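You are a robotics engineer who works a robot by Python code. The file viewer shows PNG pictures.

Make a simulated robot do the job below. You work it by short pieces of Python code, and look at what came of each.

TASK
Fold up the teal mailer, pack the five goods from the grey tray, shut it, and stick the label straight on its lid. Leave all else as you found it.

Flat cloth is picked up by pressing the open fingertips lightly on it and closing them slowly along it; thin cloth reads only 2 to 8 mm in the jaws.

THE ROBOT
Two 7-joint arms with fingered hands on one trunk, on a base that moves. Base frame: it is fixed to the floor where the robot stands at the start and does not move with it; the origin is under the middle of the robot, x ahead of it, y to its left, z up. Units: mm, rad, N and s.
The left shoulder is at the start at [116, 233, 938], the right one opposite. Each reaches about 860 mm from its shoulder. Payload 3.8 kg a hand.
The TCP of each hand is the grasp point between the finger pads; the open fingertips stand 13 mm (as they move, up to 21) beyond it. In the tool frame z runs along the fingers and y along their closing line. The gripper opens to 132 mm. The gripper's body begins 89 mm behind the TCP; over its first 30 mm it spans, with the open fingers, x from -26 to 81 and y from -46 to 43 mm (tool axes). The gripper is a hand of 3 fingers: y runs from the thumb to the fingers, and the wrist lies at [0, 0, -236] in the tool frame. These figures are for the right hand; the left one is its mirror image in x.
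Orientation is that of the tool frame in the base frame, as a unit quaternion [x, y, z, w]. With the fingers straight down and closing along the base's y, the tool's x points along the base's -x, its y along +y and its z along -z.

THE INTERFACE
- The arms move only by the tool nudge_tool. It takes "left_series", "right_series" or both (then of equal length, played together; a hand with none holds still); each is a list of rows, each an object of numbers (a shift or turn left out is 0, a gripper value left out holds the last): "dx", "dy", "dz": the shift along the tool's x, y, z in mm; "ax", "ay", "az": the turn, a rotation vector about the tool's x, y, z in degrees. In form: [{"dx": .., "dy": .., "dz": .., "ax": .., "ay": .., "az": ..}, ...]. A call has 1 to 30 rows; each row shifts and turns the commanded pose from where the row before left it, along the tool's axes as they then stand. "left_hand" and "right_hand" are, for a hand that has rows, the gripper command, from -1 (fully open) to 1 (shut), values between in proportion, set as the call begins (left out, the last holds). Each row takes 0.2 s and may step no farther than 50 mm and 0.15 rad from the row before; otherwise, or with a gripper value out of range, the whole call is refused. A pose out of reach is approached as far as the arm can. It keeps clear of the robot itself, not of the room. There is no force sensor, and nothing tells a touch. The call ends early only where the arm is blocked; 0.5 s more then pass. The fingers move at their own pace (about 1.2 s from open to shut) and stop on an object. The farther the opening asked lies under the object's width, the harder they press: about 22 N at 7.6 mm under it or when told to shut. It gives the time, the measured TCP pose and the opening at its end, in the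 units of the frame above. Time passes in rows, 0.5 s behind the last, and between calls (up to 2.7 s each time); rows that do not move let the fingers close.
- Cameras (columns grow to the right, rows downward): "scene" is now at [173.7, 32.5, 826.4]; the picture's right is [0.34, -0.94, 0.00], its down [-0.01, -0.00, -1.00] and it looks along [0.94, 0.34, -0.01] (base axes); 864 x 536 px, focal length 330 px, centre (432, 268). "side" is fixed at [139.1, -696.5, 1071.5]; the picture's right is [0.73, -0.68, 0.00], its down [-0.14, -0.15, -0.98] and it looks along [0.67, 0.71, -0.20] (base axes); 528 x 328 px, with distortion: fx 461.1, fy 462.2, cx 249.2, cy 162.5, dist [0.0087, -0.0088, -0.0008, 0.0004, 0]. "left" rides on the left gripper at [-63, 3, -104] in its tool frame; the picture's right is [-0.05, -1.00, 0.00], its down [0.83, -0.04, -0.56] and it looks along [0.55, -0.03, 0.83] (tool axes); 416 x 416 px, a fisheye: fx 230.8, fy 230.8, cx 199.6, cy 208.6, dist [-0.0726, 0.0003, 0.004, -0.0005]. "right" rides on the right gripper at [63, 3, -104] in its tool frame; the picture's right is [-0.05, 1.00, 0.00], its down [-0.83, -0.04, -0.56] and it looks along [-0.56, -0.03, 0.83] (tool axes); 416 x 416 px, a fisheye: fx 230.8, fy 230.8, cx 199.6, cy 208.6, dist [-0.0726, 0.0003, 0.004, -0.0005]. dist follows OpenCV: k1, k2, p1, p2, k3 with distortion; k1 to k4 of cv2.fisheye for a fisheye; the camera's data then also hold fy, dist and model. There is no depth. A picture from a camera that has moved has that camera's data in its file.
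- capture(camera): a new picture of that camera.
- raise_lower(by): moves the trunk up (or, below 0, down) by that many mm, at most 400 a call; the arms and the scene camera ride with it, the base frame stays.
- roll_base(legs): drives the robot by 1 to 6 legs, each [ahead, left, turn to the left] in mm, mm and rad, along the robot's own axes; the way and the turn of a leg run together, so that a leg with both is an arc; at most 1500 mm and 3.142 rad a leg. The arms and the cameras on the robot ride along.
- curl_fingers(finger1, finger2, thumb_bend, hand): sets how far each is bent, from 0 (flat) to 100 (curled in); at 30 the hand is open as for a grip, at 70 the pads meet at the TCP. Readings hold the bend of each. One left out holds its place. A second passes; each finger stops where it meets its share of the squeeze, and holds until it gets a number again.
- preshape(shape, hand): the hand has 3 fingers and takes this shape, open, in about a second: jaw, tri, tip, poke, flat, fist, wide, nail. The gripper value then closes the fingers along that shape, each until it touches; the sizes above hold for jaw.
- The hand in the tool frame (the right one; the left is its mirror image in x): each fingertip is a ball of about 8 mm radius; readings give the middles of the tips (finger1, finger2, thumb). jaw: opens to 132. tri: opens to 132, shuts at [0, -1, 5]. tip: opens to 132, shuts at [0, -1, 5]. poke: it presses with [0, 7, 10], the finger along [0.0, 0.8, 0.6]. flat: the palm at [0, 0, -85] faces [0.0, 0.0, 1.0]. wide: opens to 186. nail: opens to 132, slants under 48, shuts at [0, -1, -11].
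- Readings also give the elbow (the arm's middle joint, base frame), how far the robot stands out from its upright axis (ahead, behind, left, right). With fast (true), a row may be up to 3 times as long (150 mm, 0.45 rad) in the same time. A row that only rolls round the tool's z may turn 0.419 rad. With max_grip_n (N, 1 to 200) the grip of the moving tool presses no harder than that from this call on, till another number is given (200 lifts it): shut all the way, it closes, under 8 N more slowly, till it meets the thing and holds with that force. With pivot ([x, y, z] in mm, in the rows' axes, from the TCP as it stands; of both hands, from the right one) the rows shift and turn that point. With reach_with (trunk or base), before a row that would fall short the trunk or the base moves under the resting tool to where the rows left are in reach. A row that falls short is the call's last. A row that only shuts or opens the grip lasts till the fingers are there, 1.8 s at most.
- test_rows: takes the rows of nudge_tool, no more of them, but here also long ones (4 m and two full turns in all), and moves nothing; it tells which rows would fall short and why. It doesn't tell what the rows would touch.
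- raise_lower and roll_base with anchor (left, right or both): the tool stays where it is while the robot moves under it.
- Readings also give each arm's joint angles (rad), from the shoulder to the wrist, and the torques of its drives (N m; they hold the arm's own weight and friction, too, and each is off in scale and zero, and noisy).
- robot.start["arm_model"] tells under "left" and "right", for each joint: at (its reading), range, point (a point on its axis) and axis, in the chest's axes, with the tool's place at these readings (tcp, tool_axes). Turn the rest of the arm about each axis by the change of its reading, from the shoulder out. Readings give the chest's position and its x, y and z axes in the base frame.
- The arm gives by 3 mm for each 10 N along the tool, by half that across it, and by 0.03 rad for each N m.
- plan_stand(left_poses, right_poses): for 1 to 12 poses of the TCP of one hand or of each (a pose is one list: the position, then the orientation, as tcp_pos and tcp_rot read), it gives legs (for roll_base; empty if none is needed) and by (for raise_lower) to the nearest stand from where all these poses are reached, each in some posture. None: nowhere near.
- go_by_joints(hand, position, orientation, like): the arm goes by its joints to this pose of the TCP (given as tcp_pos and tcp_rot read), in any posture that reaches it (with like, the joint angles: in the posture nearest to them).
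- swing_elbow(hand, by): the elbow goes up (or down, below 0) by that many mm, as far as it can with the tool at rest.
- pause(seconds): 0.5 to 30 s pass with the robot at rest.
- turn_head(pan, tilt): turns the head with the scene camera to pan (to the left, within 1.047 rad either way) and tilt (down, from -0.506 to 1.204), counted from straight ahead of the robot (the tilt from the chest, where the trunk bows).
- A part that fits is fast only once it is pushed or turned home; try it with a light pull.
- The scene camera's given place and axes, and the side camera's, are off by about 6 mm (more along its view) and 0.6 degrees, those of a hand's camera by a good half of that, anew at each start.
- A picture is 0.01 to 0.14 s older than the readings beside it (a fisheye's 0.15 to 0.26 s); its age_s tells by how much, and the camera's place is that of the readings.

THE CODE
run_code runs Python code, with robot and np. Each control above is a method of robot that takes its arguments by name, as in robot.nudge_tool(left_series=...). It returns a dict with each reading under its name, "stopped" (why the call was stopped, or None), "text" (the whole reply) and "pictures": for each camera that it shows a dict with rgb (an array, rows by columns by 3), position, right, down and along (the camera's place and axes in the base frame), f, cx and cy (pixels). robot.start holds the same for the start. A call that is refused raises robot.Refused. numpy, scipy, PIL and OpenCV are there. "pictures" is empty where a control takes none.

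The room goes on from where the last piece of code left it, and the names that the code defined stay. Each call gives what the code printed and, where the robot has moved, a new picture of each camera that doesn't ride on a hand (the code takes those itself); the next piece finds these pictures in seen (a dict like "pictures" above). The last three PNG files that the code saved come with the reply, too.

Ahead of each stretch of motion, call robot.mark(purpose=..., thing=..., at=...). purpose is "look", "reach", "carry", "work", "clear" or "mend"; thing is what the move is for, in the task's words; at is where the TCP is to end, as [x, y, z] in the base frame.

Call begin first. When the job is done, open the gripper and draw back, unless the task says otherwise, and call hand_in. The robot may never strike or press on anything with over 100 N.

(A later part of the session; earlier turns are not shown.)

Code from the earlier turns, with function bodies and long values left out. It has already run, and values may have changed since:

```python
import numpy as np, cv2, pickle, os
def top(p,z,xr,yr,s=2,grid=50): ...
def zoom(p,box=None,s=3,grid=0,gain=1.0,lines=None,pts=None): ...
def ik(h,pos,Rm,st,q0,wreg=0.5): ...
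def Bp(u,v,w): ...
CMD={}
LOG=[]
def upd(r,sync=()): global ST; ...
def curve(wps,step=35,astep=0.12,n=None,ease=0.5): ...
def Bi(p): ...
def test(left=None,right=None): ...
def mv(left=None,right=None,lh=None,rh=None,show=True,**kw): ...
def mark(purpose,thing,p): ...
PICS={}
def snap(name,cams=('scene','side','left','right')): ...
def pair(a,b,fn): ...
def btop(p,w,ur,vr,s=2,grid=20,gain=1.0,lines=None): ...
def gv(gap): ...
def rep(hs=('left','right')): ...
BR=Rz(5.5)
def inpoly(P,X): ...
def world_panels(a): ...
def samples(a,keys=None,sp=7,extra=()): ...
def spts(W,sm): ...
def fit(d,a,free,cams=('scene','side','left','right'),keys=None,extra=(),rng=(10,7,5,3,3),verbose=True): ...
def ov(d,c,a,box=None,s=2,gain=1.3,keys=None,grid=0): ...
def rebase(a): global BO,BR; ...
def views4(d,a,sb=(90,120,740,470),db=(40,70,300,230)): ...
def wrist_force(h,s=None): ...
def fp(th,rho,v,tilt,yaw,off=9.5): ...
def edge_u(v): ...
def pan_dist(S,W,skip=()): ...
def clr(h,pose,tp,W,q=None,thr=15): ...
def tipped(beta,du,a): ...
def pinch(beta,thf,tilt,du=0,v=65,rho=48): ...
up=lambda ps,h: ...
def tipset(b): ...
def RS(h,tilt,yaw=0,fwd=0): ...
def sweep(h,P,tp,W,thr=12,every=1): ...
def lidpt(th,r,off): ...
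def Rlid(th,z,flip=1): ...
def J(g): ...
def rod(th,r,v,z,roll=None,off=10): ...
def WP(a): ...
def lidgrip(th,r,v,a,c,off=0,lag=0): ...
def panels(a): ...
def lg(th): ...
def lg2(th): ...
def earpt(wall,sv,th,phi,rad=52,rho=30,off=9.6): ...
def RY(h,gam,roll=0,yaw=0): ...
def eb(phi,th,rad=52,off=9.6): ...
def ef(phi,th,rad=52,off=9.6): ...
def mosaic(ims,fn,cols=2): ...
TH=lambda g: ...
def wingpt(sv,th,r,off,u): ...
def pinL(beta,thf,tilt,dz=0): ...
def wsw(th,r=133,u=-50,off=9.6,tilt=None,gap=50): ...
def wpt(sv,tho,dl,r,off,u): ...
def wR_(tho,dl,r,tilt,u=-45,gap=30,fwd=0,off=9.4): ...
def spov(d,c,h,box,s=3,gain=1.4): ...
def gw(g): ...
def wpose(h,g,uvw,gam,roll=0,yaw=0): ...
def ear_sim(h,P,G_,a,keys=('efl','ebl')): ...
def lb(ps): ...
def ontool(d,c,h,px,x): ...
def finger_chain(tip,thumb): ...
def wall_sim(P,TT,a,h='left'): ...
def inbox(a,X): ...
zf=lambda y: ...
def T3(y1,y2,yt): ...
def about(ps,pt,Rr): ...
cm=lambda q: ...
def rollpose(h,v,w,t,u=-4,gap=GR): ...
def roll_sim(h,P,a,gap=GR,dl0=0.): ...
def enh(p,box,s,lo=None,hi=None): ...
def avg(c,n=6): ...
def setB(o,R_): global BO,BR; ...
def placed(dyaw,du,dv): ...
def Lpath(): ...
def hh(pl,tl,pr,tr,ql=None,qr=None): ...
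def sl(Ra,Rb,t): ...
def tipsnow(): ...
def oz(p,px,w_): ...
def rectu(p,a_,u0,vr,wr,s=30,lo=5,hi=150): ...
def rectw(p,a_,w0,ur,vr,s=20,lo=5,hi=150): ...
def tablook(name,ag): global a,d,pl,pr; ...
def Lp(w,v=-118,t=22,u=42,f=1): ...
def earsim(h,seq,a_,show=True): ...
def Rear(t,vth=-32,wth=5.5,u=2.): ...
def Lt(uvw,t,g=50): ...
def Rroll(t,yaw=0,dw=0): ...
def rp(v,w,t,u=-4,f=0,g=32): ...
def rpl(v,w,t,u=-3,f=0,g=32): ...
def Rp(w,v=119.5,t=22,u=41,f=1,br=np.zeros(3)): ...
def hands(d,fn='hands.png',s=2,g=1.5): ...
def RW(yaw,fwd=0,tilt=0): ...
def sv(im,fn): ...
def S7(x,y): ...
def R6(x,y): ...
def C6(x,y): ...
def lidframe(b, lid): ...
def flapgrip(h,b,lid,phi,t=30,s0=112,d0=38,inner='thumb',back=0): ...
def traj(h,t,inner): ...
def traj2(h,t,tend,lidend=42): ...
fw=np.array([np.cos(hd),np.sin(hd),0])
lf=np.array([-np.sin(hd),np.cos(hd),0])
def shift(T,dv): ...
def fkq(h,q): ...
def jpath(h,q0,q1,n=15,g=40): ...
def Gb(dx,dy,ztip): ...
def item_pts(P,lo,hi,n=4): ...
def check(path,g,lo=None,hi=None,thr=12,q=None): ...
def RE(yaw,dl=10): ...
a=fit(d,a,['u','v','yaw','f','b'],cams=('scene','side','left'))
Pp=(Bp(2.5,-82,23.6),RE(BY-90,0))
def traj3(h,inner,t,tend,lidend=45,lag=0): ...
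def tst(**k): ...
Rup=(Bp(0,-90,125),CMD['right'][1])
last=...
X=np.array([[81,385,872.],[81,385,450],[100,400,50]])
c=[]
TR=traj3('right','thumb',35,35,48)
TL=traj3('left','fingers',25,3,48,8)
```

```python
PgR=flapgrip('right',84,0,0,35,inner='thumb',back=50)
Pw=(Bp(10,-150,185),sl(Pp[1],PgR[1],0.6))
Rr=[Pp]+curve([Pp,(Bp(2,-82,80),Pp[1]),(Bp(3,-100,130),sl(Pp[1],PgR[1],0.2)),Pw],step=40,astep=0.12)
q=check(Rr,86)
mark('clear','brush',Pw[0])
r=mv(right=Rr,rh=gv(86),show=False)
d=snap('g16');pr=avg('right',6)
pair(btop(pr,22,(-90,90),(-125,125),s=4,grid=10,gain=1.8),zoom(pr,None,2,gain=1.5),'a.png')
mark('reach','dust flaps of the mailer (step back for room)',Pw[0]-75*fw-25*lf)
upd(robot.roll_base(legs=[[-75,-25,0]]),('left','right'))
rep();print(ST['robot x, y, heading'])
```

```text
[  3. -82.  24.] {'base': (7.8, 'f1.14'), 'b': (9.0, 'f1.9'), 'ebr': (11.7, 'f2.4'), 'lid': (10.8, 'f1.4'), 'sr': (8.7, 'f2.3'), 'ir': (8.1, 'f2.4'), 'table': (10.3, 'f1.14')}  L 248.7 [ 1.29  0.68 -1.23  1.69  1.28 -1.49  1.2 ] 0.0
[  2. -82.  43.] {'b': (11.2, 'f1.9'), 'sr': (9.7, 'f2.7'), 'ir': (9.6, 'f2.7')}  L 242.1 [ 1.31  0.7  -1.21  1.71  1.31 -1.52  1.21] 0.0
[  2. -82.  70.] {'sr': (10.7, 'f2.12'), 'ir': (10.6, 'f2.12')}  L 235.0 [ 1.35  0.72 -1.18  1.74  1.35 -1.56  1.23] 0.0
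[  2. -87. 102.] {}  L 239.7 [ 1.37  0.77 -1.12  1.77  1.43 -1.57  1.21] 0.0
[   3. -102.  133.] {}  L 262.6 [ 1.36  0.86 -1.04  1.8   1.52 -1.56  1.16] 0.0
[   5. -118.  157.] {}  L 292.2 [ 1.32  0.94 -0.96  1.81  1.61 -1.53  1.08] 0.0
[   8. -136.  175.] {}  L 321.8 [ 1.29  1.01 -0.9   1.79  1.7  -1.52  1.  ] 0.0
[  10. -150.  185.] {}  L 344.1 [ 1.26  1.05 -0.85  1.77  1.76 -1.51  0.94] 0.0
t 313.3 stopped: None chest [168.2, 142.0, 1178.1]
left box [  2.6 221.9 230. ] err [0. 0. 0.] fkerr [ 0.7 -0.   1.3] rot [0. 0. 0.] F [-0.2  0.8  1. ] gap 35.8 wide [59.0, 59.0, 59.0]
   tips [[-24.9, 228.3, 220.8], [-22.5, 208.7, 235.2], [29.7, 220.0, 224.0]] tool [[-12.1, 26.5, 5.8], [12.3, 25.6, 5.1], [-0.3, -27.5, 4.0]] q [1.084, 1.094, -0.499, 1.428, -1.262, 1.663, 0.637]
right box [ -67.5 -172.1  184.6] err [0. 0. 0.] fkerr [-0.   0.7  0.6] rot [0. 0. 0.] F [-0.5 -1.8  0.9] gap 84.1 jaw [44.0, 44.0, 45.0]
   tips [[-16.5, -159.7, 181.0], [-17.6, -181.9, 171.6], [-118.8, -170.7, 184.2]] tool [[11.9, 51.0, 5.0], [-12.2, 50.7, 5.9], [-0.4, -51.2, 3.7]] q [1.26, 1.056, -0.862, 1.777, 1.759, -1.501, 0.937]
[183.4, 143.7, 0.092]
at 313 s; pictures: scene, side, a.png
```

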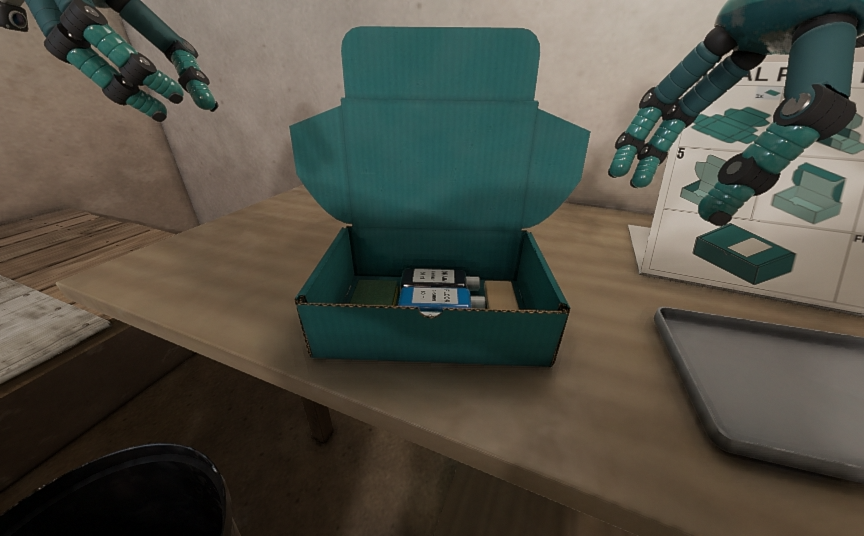

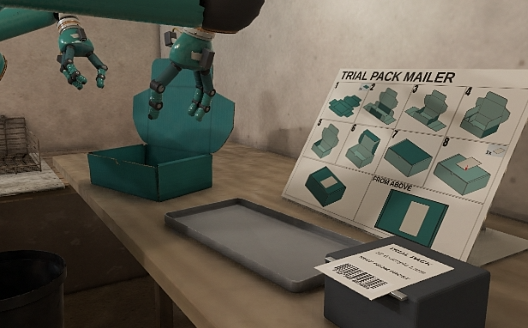

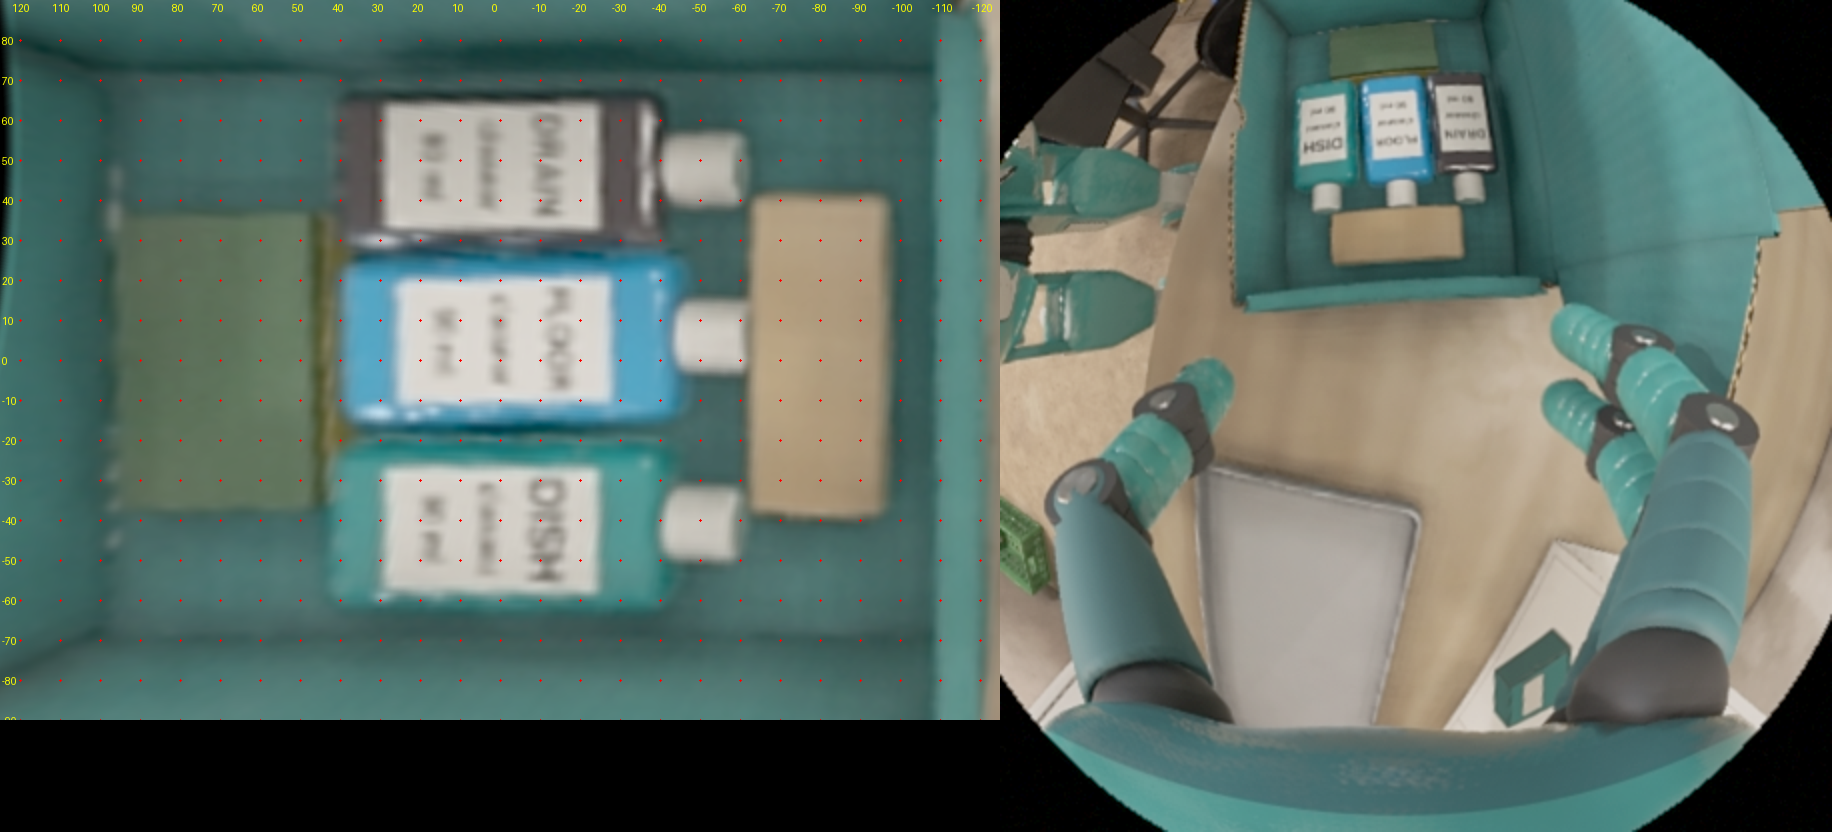

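```python
d=snap('h0')
for cams in (('scene',),('side',),('left',),('right',),('scene','side','left','right')):
    a_=fit(d,a,['u','v','yaw','b','f'] if len(cams)>1 else ['u','v','yaw'],cams=cams)
a_=fit(d,a_,['u','v','yaw','b','f','lid','dl','dr'])
a=a_;W=WP(a)
views4(d,a)
```

```text
fit {'u': (0.7, 0.3), 'v': (-0.5, 0.2), 'yaw': (0.0, 0.1)} {'scene': 185} med 0.79
fit {'u': (2.8, 1.1), 'v': (1.0, 1.2), 'yaw': (0.4, 0.2)} {'side': 148} med 0.25
fit {'u': (-3.4, 0.3), 'v': (-1.2, 0.6), 'yaw': (-0.2, 0.1)} {'left': 140} med 0.57
fit {'u': (-1.9, 0.4), 'v': (-4.5, 0.6), 'yaw': (1.0, 0.3)} {'right': 65} med 0.53
fit {'u': (-0.7, 0.4), 'v': (-1.8, 0.2), 'yaw': (0.2, 0.1), 'b': (84.8, 0.2), 'f': (85.4, 0.3)} {'scene': 188, 'side': 148, 'left': 144, 'right': 64} med 0.68
fit {'u': (-1.5, 0.4), 'v': (-1.4, 0.2), 'yaw': (-0.1, 0.1), 'b': (82.0, 0.7), 'f': (86.2, 0.4), 'lid': (3.1, 1.0), 'dl': (2.4, 0.7), 'dr': (0.4, 1.0)} {'scene': 190, 'side': 142, 'left': 141, 'right': 62} med 0.72
at 313 s; pictures: a.png, b.png, c.png
```

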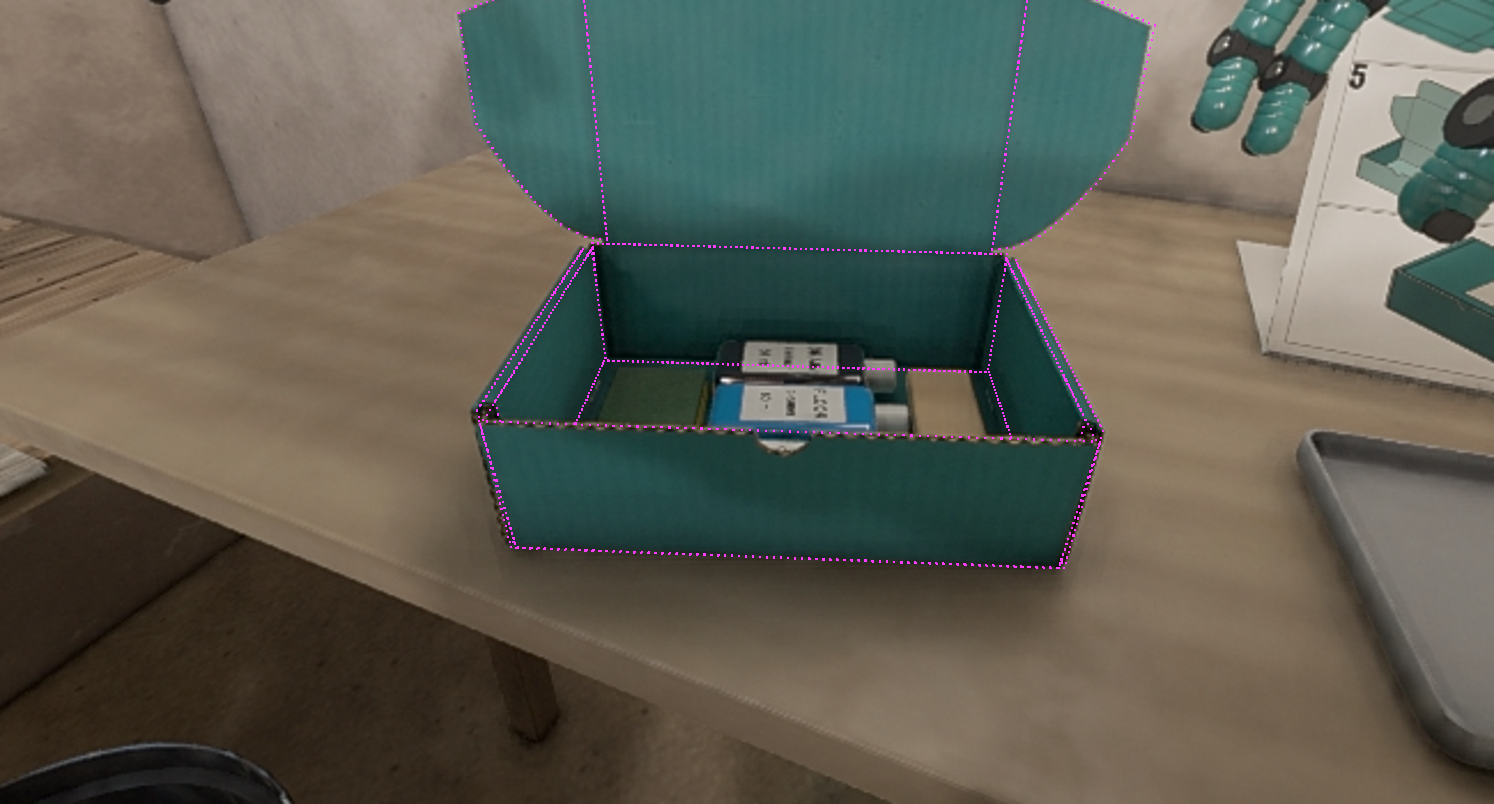

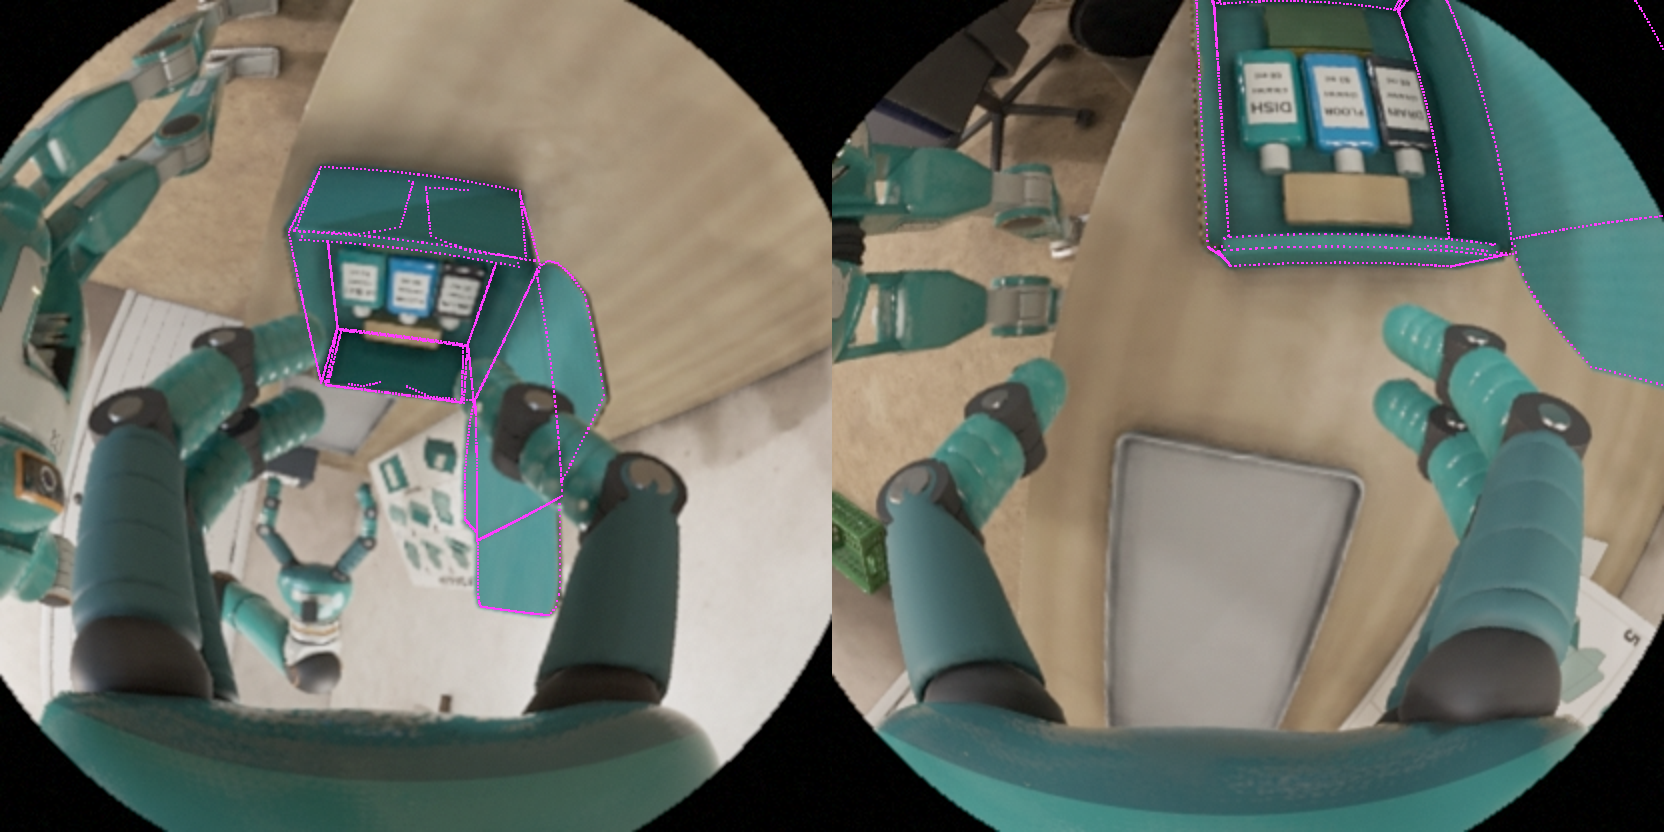

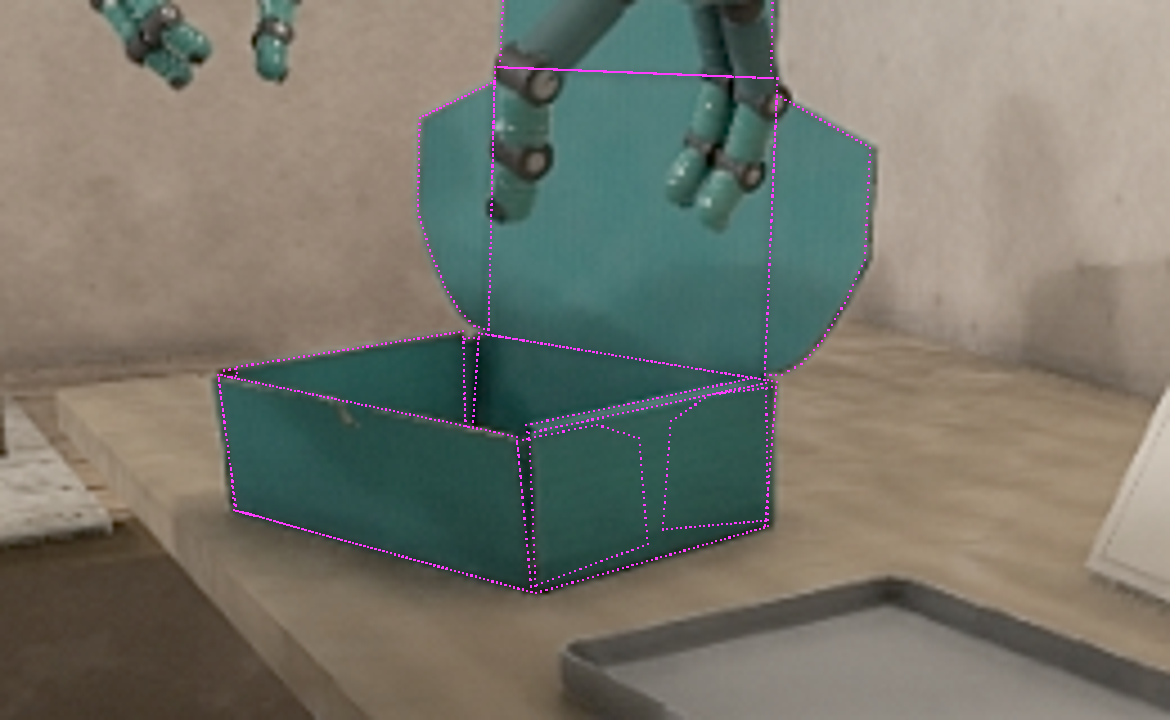

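```python
a=rebase(dict(a,u=-1.0,v=-1.4,yaw=0.1,b=84.2,lid=0.3,dl=0,dr=0,z=0.));W=WP(a)
S0,D0=106,39
def FL(b,l,p,t=25,back=0): return flapgrip('left',b,l,p,t,S0,D0+1,'fingers',back)
def FR(b,l,p,t=35,back=0): return flapgrip('right',b,l,p,t,S0,D0,'thumb',back)
PL=FL(84.2,0.3,0,back=34);PR=FR(84.2,0.3,0,back=34)
mL=FL(84.2,0.3,0,back=62);mR=FR(84.2,0.3,0,back=62)
mL=(mL[0]+BR@np.array([-22,14,0.]),mL[1]);mR=(mR[0]+BR@np.array([-28,-14,0.]),mR[1])
Ll=curve([CMD['left'],mL,PL],n=8);Rr=curve([CMD['right'],mR,PR],n=8)
ql=np.array(ST['left_joint angles']);qr=np.array(ST['right_joint angles'])
for i,(A_,B_) in enumerate(zip(Ll,Rr)):
    ql,e=ik('left',*A_,ST,ql,0.5);qr,e2=ik('right',*B_,ST,qr,0.5)
    print(Bi(A_[0]).round(0),clr('left',A_,J(36),W,ql,14),ql[3].round(2),'|',Bi(B_[0]).round(0),clr('right',B_,J(max(36,84-20*i)),W,qr,14),qr[3].round(2))
test(left=Ll,right=Rr)
```

```text
BO [683.18 215.43 800.2 ] yaw 7.97
[ 16. 220. 233.] {} 1.37 | [ -47. -176.  199.] {} 1.68
[ 31. 215. 236.] {} 1.29 | [ -20. -183.  214.] {} 1.53
[ 48. 209. 238.] {} 1.2 | [   8. -189.  225.] {} 1.37
[ 64. 200. 239.] {} 1.11 | [  35. -194.  231.] {} 1.18
[ 77. 191. 239.] {} 1.02 | [  57. -198.  233.] {} 1.0
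[ 87. 182. 234.] {} 0.95 | [  74. -199.  233.] {} 0.84
[ 93. 172. 223.] {} 0.91 | [  88. -185.  222.] {} 0.72
[ 97. 165. 214.] {} 0.88 | [  97. -170.  210.] {} 0.64
every row is in reach
left fingertips at the last pose, as now bent (base frame): [[730.0, 398.0, 1006.0], [734.0, 377.0, 1017.0], [784.0, 395.0, 1008.0]]
right fingertips at the last pose, as now bent (base frame): [[852.0, 81.0, 1008.0], [853.0, 62.0, 994.0], [751.0, 56.0, 1012.0]]
at 313 s; pictures: scene, side
```

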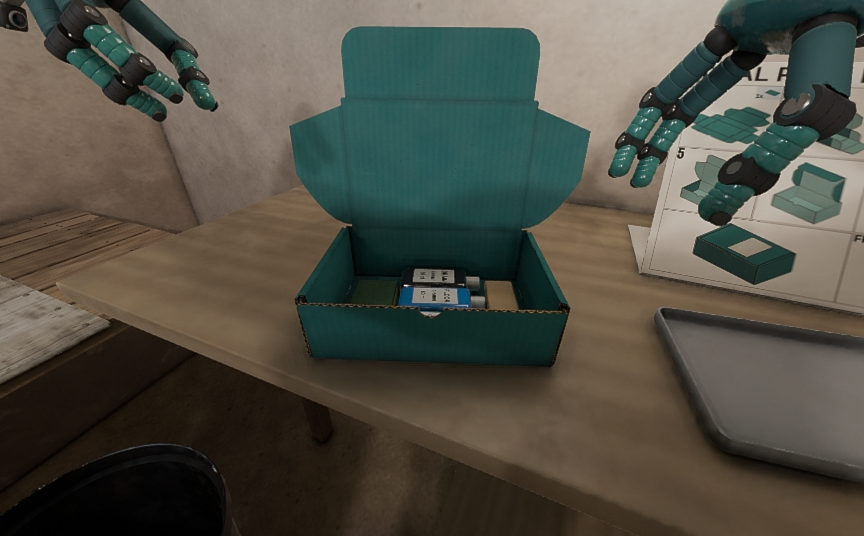

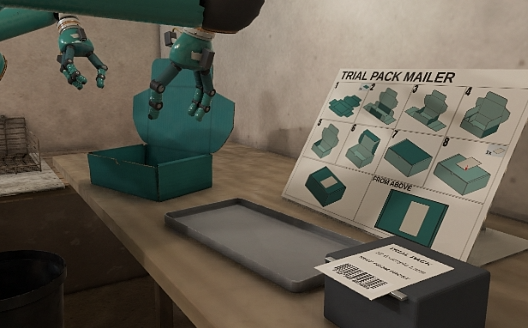

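```python
GL=FL(84.2,0.3,0);GR=FR(84.2,0.3,0)
Ll=curve([CMD['left'],mL,PL,GL],n=10);Rr=curve([CMD['right'],mR,PR,GR],n=10)
mark('reach','dust flaps of the mailer',GR[0])
r=mv(left=Ll,right=Rr,rh=gv(34),max_grip_n=200)
d=snap('h1')
for cams in (('left',),('right',),('scene','side','left','right')):
    a_=fit(d,a,['u','v','yaw','b'],cams=cams)
pair(ov(d,'left',a),ov(d,'right',a),'a.png')
```

```text
t 315.8 stopped: None chest [168.6, 142.7, 1178.6]
left box [ 96.2 150.9 183.9] err [2.3 0.2 0.9] fkerr [2.4 0.3 1.1] rot [-0.1 -0.1  0.1] F [ 0.2  0.4 -0. ] gap 35.8 wide [59.0, 59.0, 59.0]
   tips [[68.8, 159.4, 176.0], [70.7, 137.6, 186.9], [123.2, 149.5, 177.6]] tool [[-12.1, 26.5, 5.8], [12.3, 25.6, 5.1], [-0.3, -27.5, 4.0]] q [1.398, 0.738, -0.754, 0.909, -1.513, 1.667, 0.496]
right box [  92.2 -148.5  180.9] err [-1.6  1.7 -1.8] fkerr [-0.6  2.1 -1.1] rot [-0.1  0.  -0.1] F [ 0.2 -1.2 -1.5] gap 34.4 jaw [60.0, 60.0, 60.0]
   tips [[115.7, -135.9, 180.8], [115.2, -155.4, 167.2], [66.7, -146.1, 180.4]] tool [[11.6, 23.4, 5.5], [-12.1, 24.2, 5.5], [0.3, -25.4, 3.8]] q [1.463, 0.618, -0.829, 0.705, 1.798, -1.592, 0.34]
fit {'u': (4.9, 0.5), 'v': (-3.6, 0.6), 'yaw': (1.4, 0.1), 'b': (84.0, 0.2)} {'left': 122} med 0.85
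fit {'u': (5.1, 0.4), 'v': (-1.3, 0.4), 'yaw': (-0.2, 0.1), 'b': (84.3, 0.1)} {'right': 120} med 0.49
fit {'u': (3.2, 0.2), 'v': (0.1, 0.2), 'yaw': (0.5, 0.0), 'b': (84.2, 0.1)} {'scene': 174, 'side': 164, 'left': 133, 'right': 129} med 0.62
at 316 s; pictures: scene, side, a.png
```

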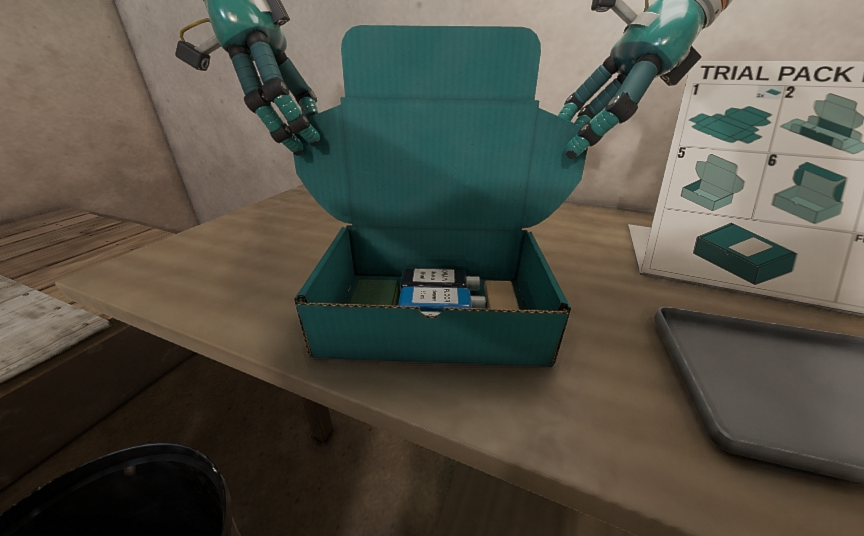

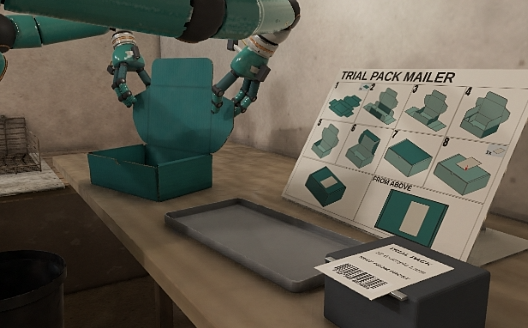

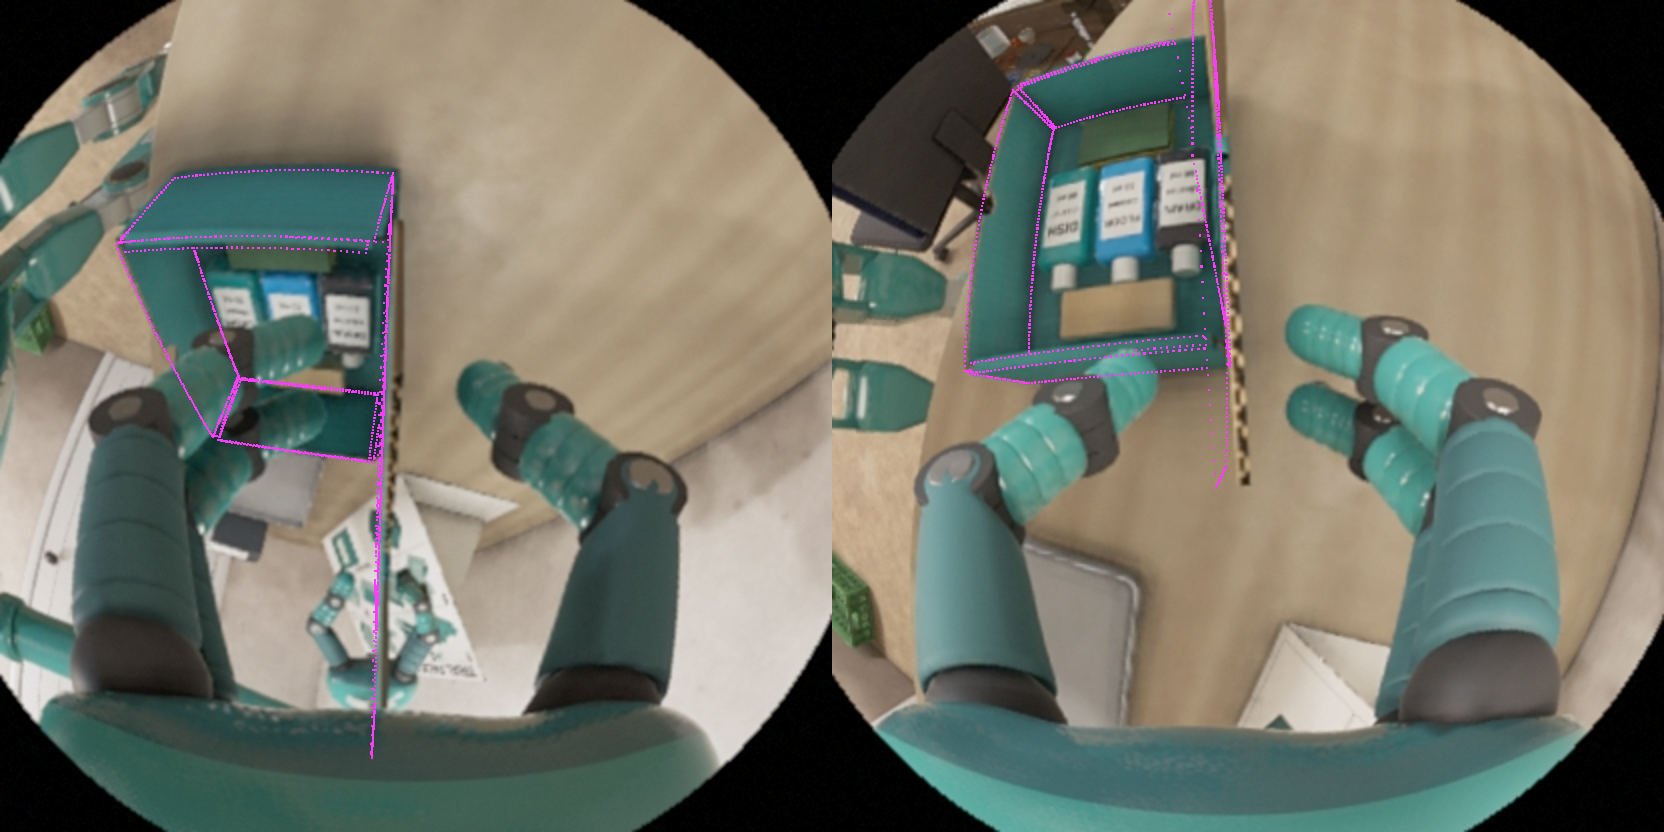

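```python
def edge_pts(Pn,n=12):
    return np.vstack([np.linspace(Pn[i],Pn[i+1],n) for i in range(len(Pn)-1)])
for b_,l_ in ((84.2,0.3),(87,0.3),(90,0.3),(90,5),(90,10)):
    o=[]
    for ph in (20,35,50,60,70,80,88,93):
        W_=WP(dict(a,b=b_,lid=l_,dl=ph,dr=ph));E=edge_pts(W_['dl'][:5],30)
        dd=pan_dist(np.c_[E,np.full(len(E),1.3)],{k:W_[k] for k in ('sl','ol','il')})
        o.append(round(float(min(v[0] for v in dd.values())),1))
    print(b_,l_,o)
print([Bi(x).round(1).tolist() for x in W['sl']],[Bi(x).round(1).tolist() for x in W['ol']])
```

```text
84.2 0.3 [2.8, 1.6, 1.2, 0.1, -0.2, 1.0, 2.4, 3.3]
87 0.3 [1.0, 0.6, -0.7, -1.1, -0.5, 0.8, 2.2, 2.8]
90 0.3 [-0.6, -1.7, -1.7, -1.4, -0.9, 0.5, 2.1, 2.5]
90 5 [-0.9, -2.1, -2.1, -2.1, -1.7, 0.2, 1.9, 2.4]
90 10 [-1.3, -2.4, -2.5, -2.5, -2.4, -0.4, 1.8, 2.4]
[[-72.5, 120.0, 75.1], [-72.5, 113.8, 77.1], [72.5, 113.8, 77.1], [72.5, 120.0, 75.1], [-72.5, 120.0, 75.1]] [[-76.0, 120.0, 1.1], [-76.0, 120.0, 75.1], [76.0, 120.0, 75.1], [76.0, 120.0, 1.1], [-76.0, 120.0, 1.1]]
at 316 s; pictures: none, as the robot has not moved
```

```python
oL=BR@np.array([1.2,0,-0.5]);oR=BR@np.array([4.2,-1.0,1.5])
def FLo(*k,**kw): p_,R_=FL(*k,**kw);return (p_+oL,R_)
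def FRo(*k,**kw): p_,R_=FR(*k,**kw);return (p_+oR,R_)
mark('work','dust flaps: pinch and fold in',FRo(84.2,0.3,93)[0])
r=mv(left=[FLo(84.2,0.3,0)]*3,right=[FRo(84.2,0.3,0)]*3,lh=1,rh=1)
print(tipsnow())
ph=[4,10,17,24,30]
r=mv(left=[FLo(84.2,0.3,p) for p in ph],right=[FRo(84.2,0.3,p) for p in ph])
d=snap('h2')
a=fit(d,dict(a,u=2,dl=28,dr=28),['u','v','yaw','b','lid','dl','dr'])
pair(ov(d,'left',a),ov(d,'right',a),'a.png')
```

```text
t 316.9 stopped: None chest [168.5, 142.7, 1178.6]
left box [ 95.9 150.9 183.8] err [0.8 0.2 1.3] fkerr [0.8 1.3 0.9] rot [-0.1 -0.1  0.2] F [ 0.3 -0.1 -0.5] gap 7.7 wide [69.0, 67.0, 67.0]
   tips [[85.0, 159.2, 174.7], [83.1, 138.0, 185.5], [108.5, 149.6, 178.8]] tool [[-11.8, 9.9, 5.6], [11.9, 12.9, 5.0], [-0.4, -13.0, 4.0]] q [1.396, 0.74, -0.754, 0.911, -1.513, 1.667, 0.497]
right box [  96.5 -149.6  182.9] err [-1.5  1.7 -1.3] fkerr [-1.8  1.3 -0.6] rot [-0.1  0.  -0.1] F [ 0.1 -1.6 -0.8] gap 10.3 jaw [67.0, 66.0, 68.0]
   tips [[111.1, -136.3, 184.1], [110.3, -156.3, 170.4], [84.5, -147.7, 180.4]] tool [[12.4, 14.4, 5.5], [-11.9, 14.9, 5.3], [-0.6, -11.7, 4.0]] q [1.478, 0.606, -0.829, 0.663, 1.796, -1.602, 0.321]
{'left': array([[-12.5,   7.4,   4.6],
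       [ 11.5,  10.4,   5.1],
       [ -0.8, -14. ,   3.4]]), 'right': array([[ 12.3,  13.5,   5.1],
       [-11.3,  14.2,   5.6],
       [  0.8, -10.6,   4.7]])}
t 318.6 stopped: None chest [168.8, 142.6, 1178.7]
left box [ 74.2 144.9 185. ] err [-0.1 -0.2  0.5] fkerr [0.5 0.7 1.2] rot [ 0.2  0.1 -0. ] F [ 0.2  4.2 -0.9] gap 0.0 wide [72.0, 71.0, 70.0]
   tips [[65.7, 150.4, 176.3], [74.5, 129.7, 185.5], [83.0, 148.7, 180.1]] tool [[-11.8, 3.9, 5.0], [12.3, 7.4, 5.1], [-0.5, -9.9, 4.2]] q [1.267, 0.897, -0.744, 1.398, -1.627, 1.494, 1.271]
right box [  76.8 -145.8  186.3] err [-0.6 -0.   0.1] fkerr [-0.9 -0.8 -0.3] rot [ 0.1 -0.1  0. ] F [-0.1 -5.2 -2.5] gap 0.0 jaw [70.0, 68.0, 70.0]
   tips [[89.8, -138.5, 187.4], [81.5, -157.7, 174.6], [72.7, -141.3, 184.0]] tool [[11.7, 7.4, 5.4], [-12.6, 10.9, 4.9], [0.0, -5.6, 3.3]] q [1.318, 0.88, -0.878, 1.372, 1.651, -1.25, 1.178]
fit {'u': (-1.2, 0.2), 'v': (-0.8, 0.2), 'yaw': (0.1, 0.1), 'b': (84.9, 0.5), 'lid': (-0.6, 0.7), 'dl': (23.4, 0.4), 'dr': (18.9, 0.4)} {'scene': 177, 'side': 146, 'left': 113, 'right': 111} med 0.55
at 319 s; pictures: scene, side, a.png
```

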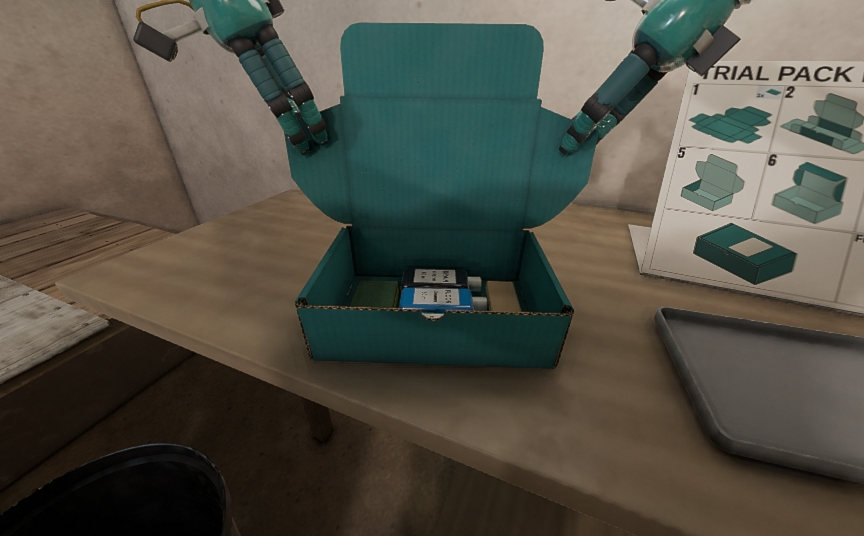

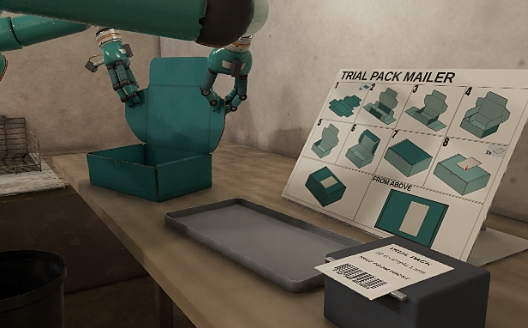

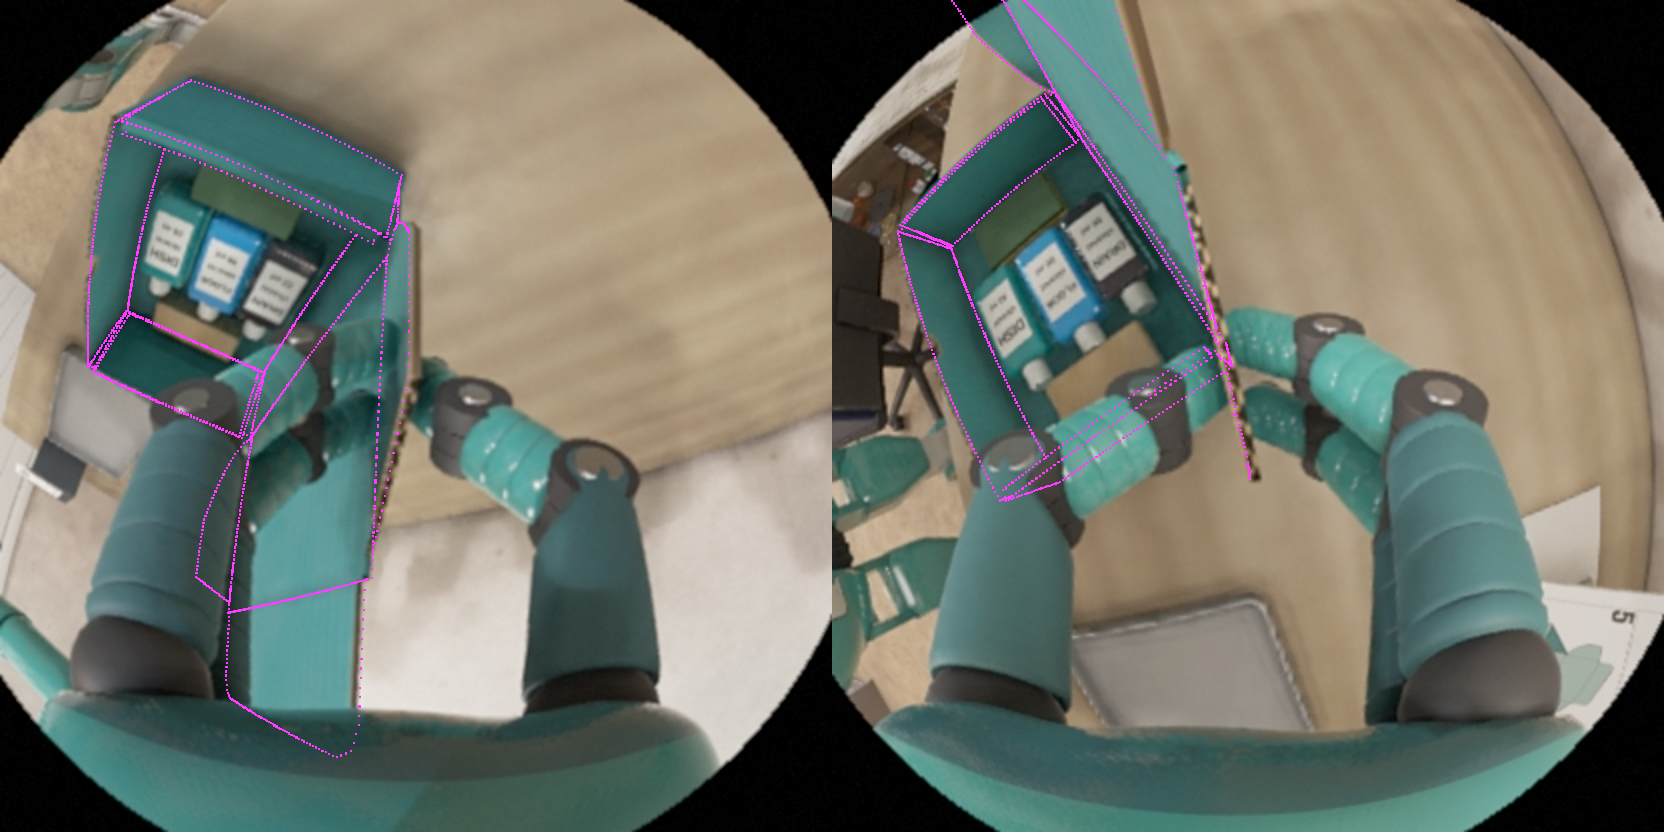

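```python
ph=list(np.linspace(37,96,9))
oL0,oR0=oL.copy(),oR.copy()
Ll=[];Rr=[]
for i,p in enumerate(ph):
    k=(i+1)/len(ph)
    oL=oL0+k*BR@np.array([-1.0,-1.5,0]);oR=oR0+k*BR@np.array([-2.5,1.0,0])
    Ll.append(FLo(84.2,0.3,p));Rr.append(FRo(84.2,0.3,p))
test(left=Ll,right=Rr)
r=mv(left=Ll,right=Rr)
d=snap('h3')
a=fit(d,dict(a,u=1,dl=90,dr=90),['u','v','yaw','b','lid','dl','dr'])
pair(ov(d,'left',a),ov(d,'right',a),'a.png')
sv(zoom(d['scene'],(270,10,610,380),3,gain=1.5),'b.png')
```

```text
every row is in reach
left fingertips at the last pose, as now bent (base frame): [[714.0, 320.0, 978.0], [737.0, 322.0, 986.0], [722.0, 335.0, 983.0]]
right fingertips at the last pose, as now bent (base frame): [[766.0, 113.0, 990.0], [745.0, 109.0, 978.0], [754.0, 125.0, 986.0]]
t 320.9 stopped: None chest [169.9, 142.7, 1177.2]
left box [ 53.1 104.3 188. ] err [0.3 1.2 1.5] fkerr [0.8 1.4 0.3] rot [-0.3  0.1  0.3] F [ 0.3  2.6 -1.8] gap 0.0 wide [71.0, 71.0, 70.0]
   tips [[43.9, 98.6, 179.5], [66.1, 100.0, 187.7], [52.9, 114.3, 183.9]] tool [[-12.0, 4.7, 4.8], [11.7, 5.7, 4.4], [-0.5, -9.9, 4.2]] q [1.363, 0.744, -0.867, 1.656, -2.075, 1.742, 2.765]
right box [  53.7 -106.1  188.4] err [-0.9 -1.4  0.3] fkerr [ 0.7 -0.4 -0.8] rot [ 0.3 -0.2 -0.1] F [-1.7 -2.6 -1.9] gap 0.1 jaw [70.0, 69.0, 70.0]
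   tips [[65.4, -117.0, 189.6], [43.8, -115.7, 178.4], [55.9, -100.7, 185.5]] tool [[11.7, 9.6, 5.3], [-12.7, 10.5, 4.3], [0.0, -5.6, 3.3]] q [1.489, 0.721, -1.096, 1.714, 0.986, -1.559, 2.878]
fit {'u': (-1.3, 0.3), 'v': (-1.8, 0.2), 'yaw': (0.5, 0.1), 'b': (76.1, 0.8), 'lid': (11.2, 1.3), 'dl': (94.6, 0.2), 'dr': (93.4, 0.3)} {'scene': 181, 'side': 136, 'left': 78, 'right': 60} med 0.63
at 321 s; pictures: scene, side, a.png, b.png
```

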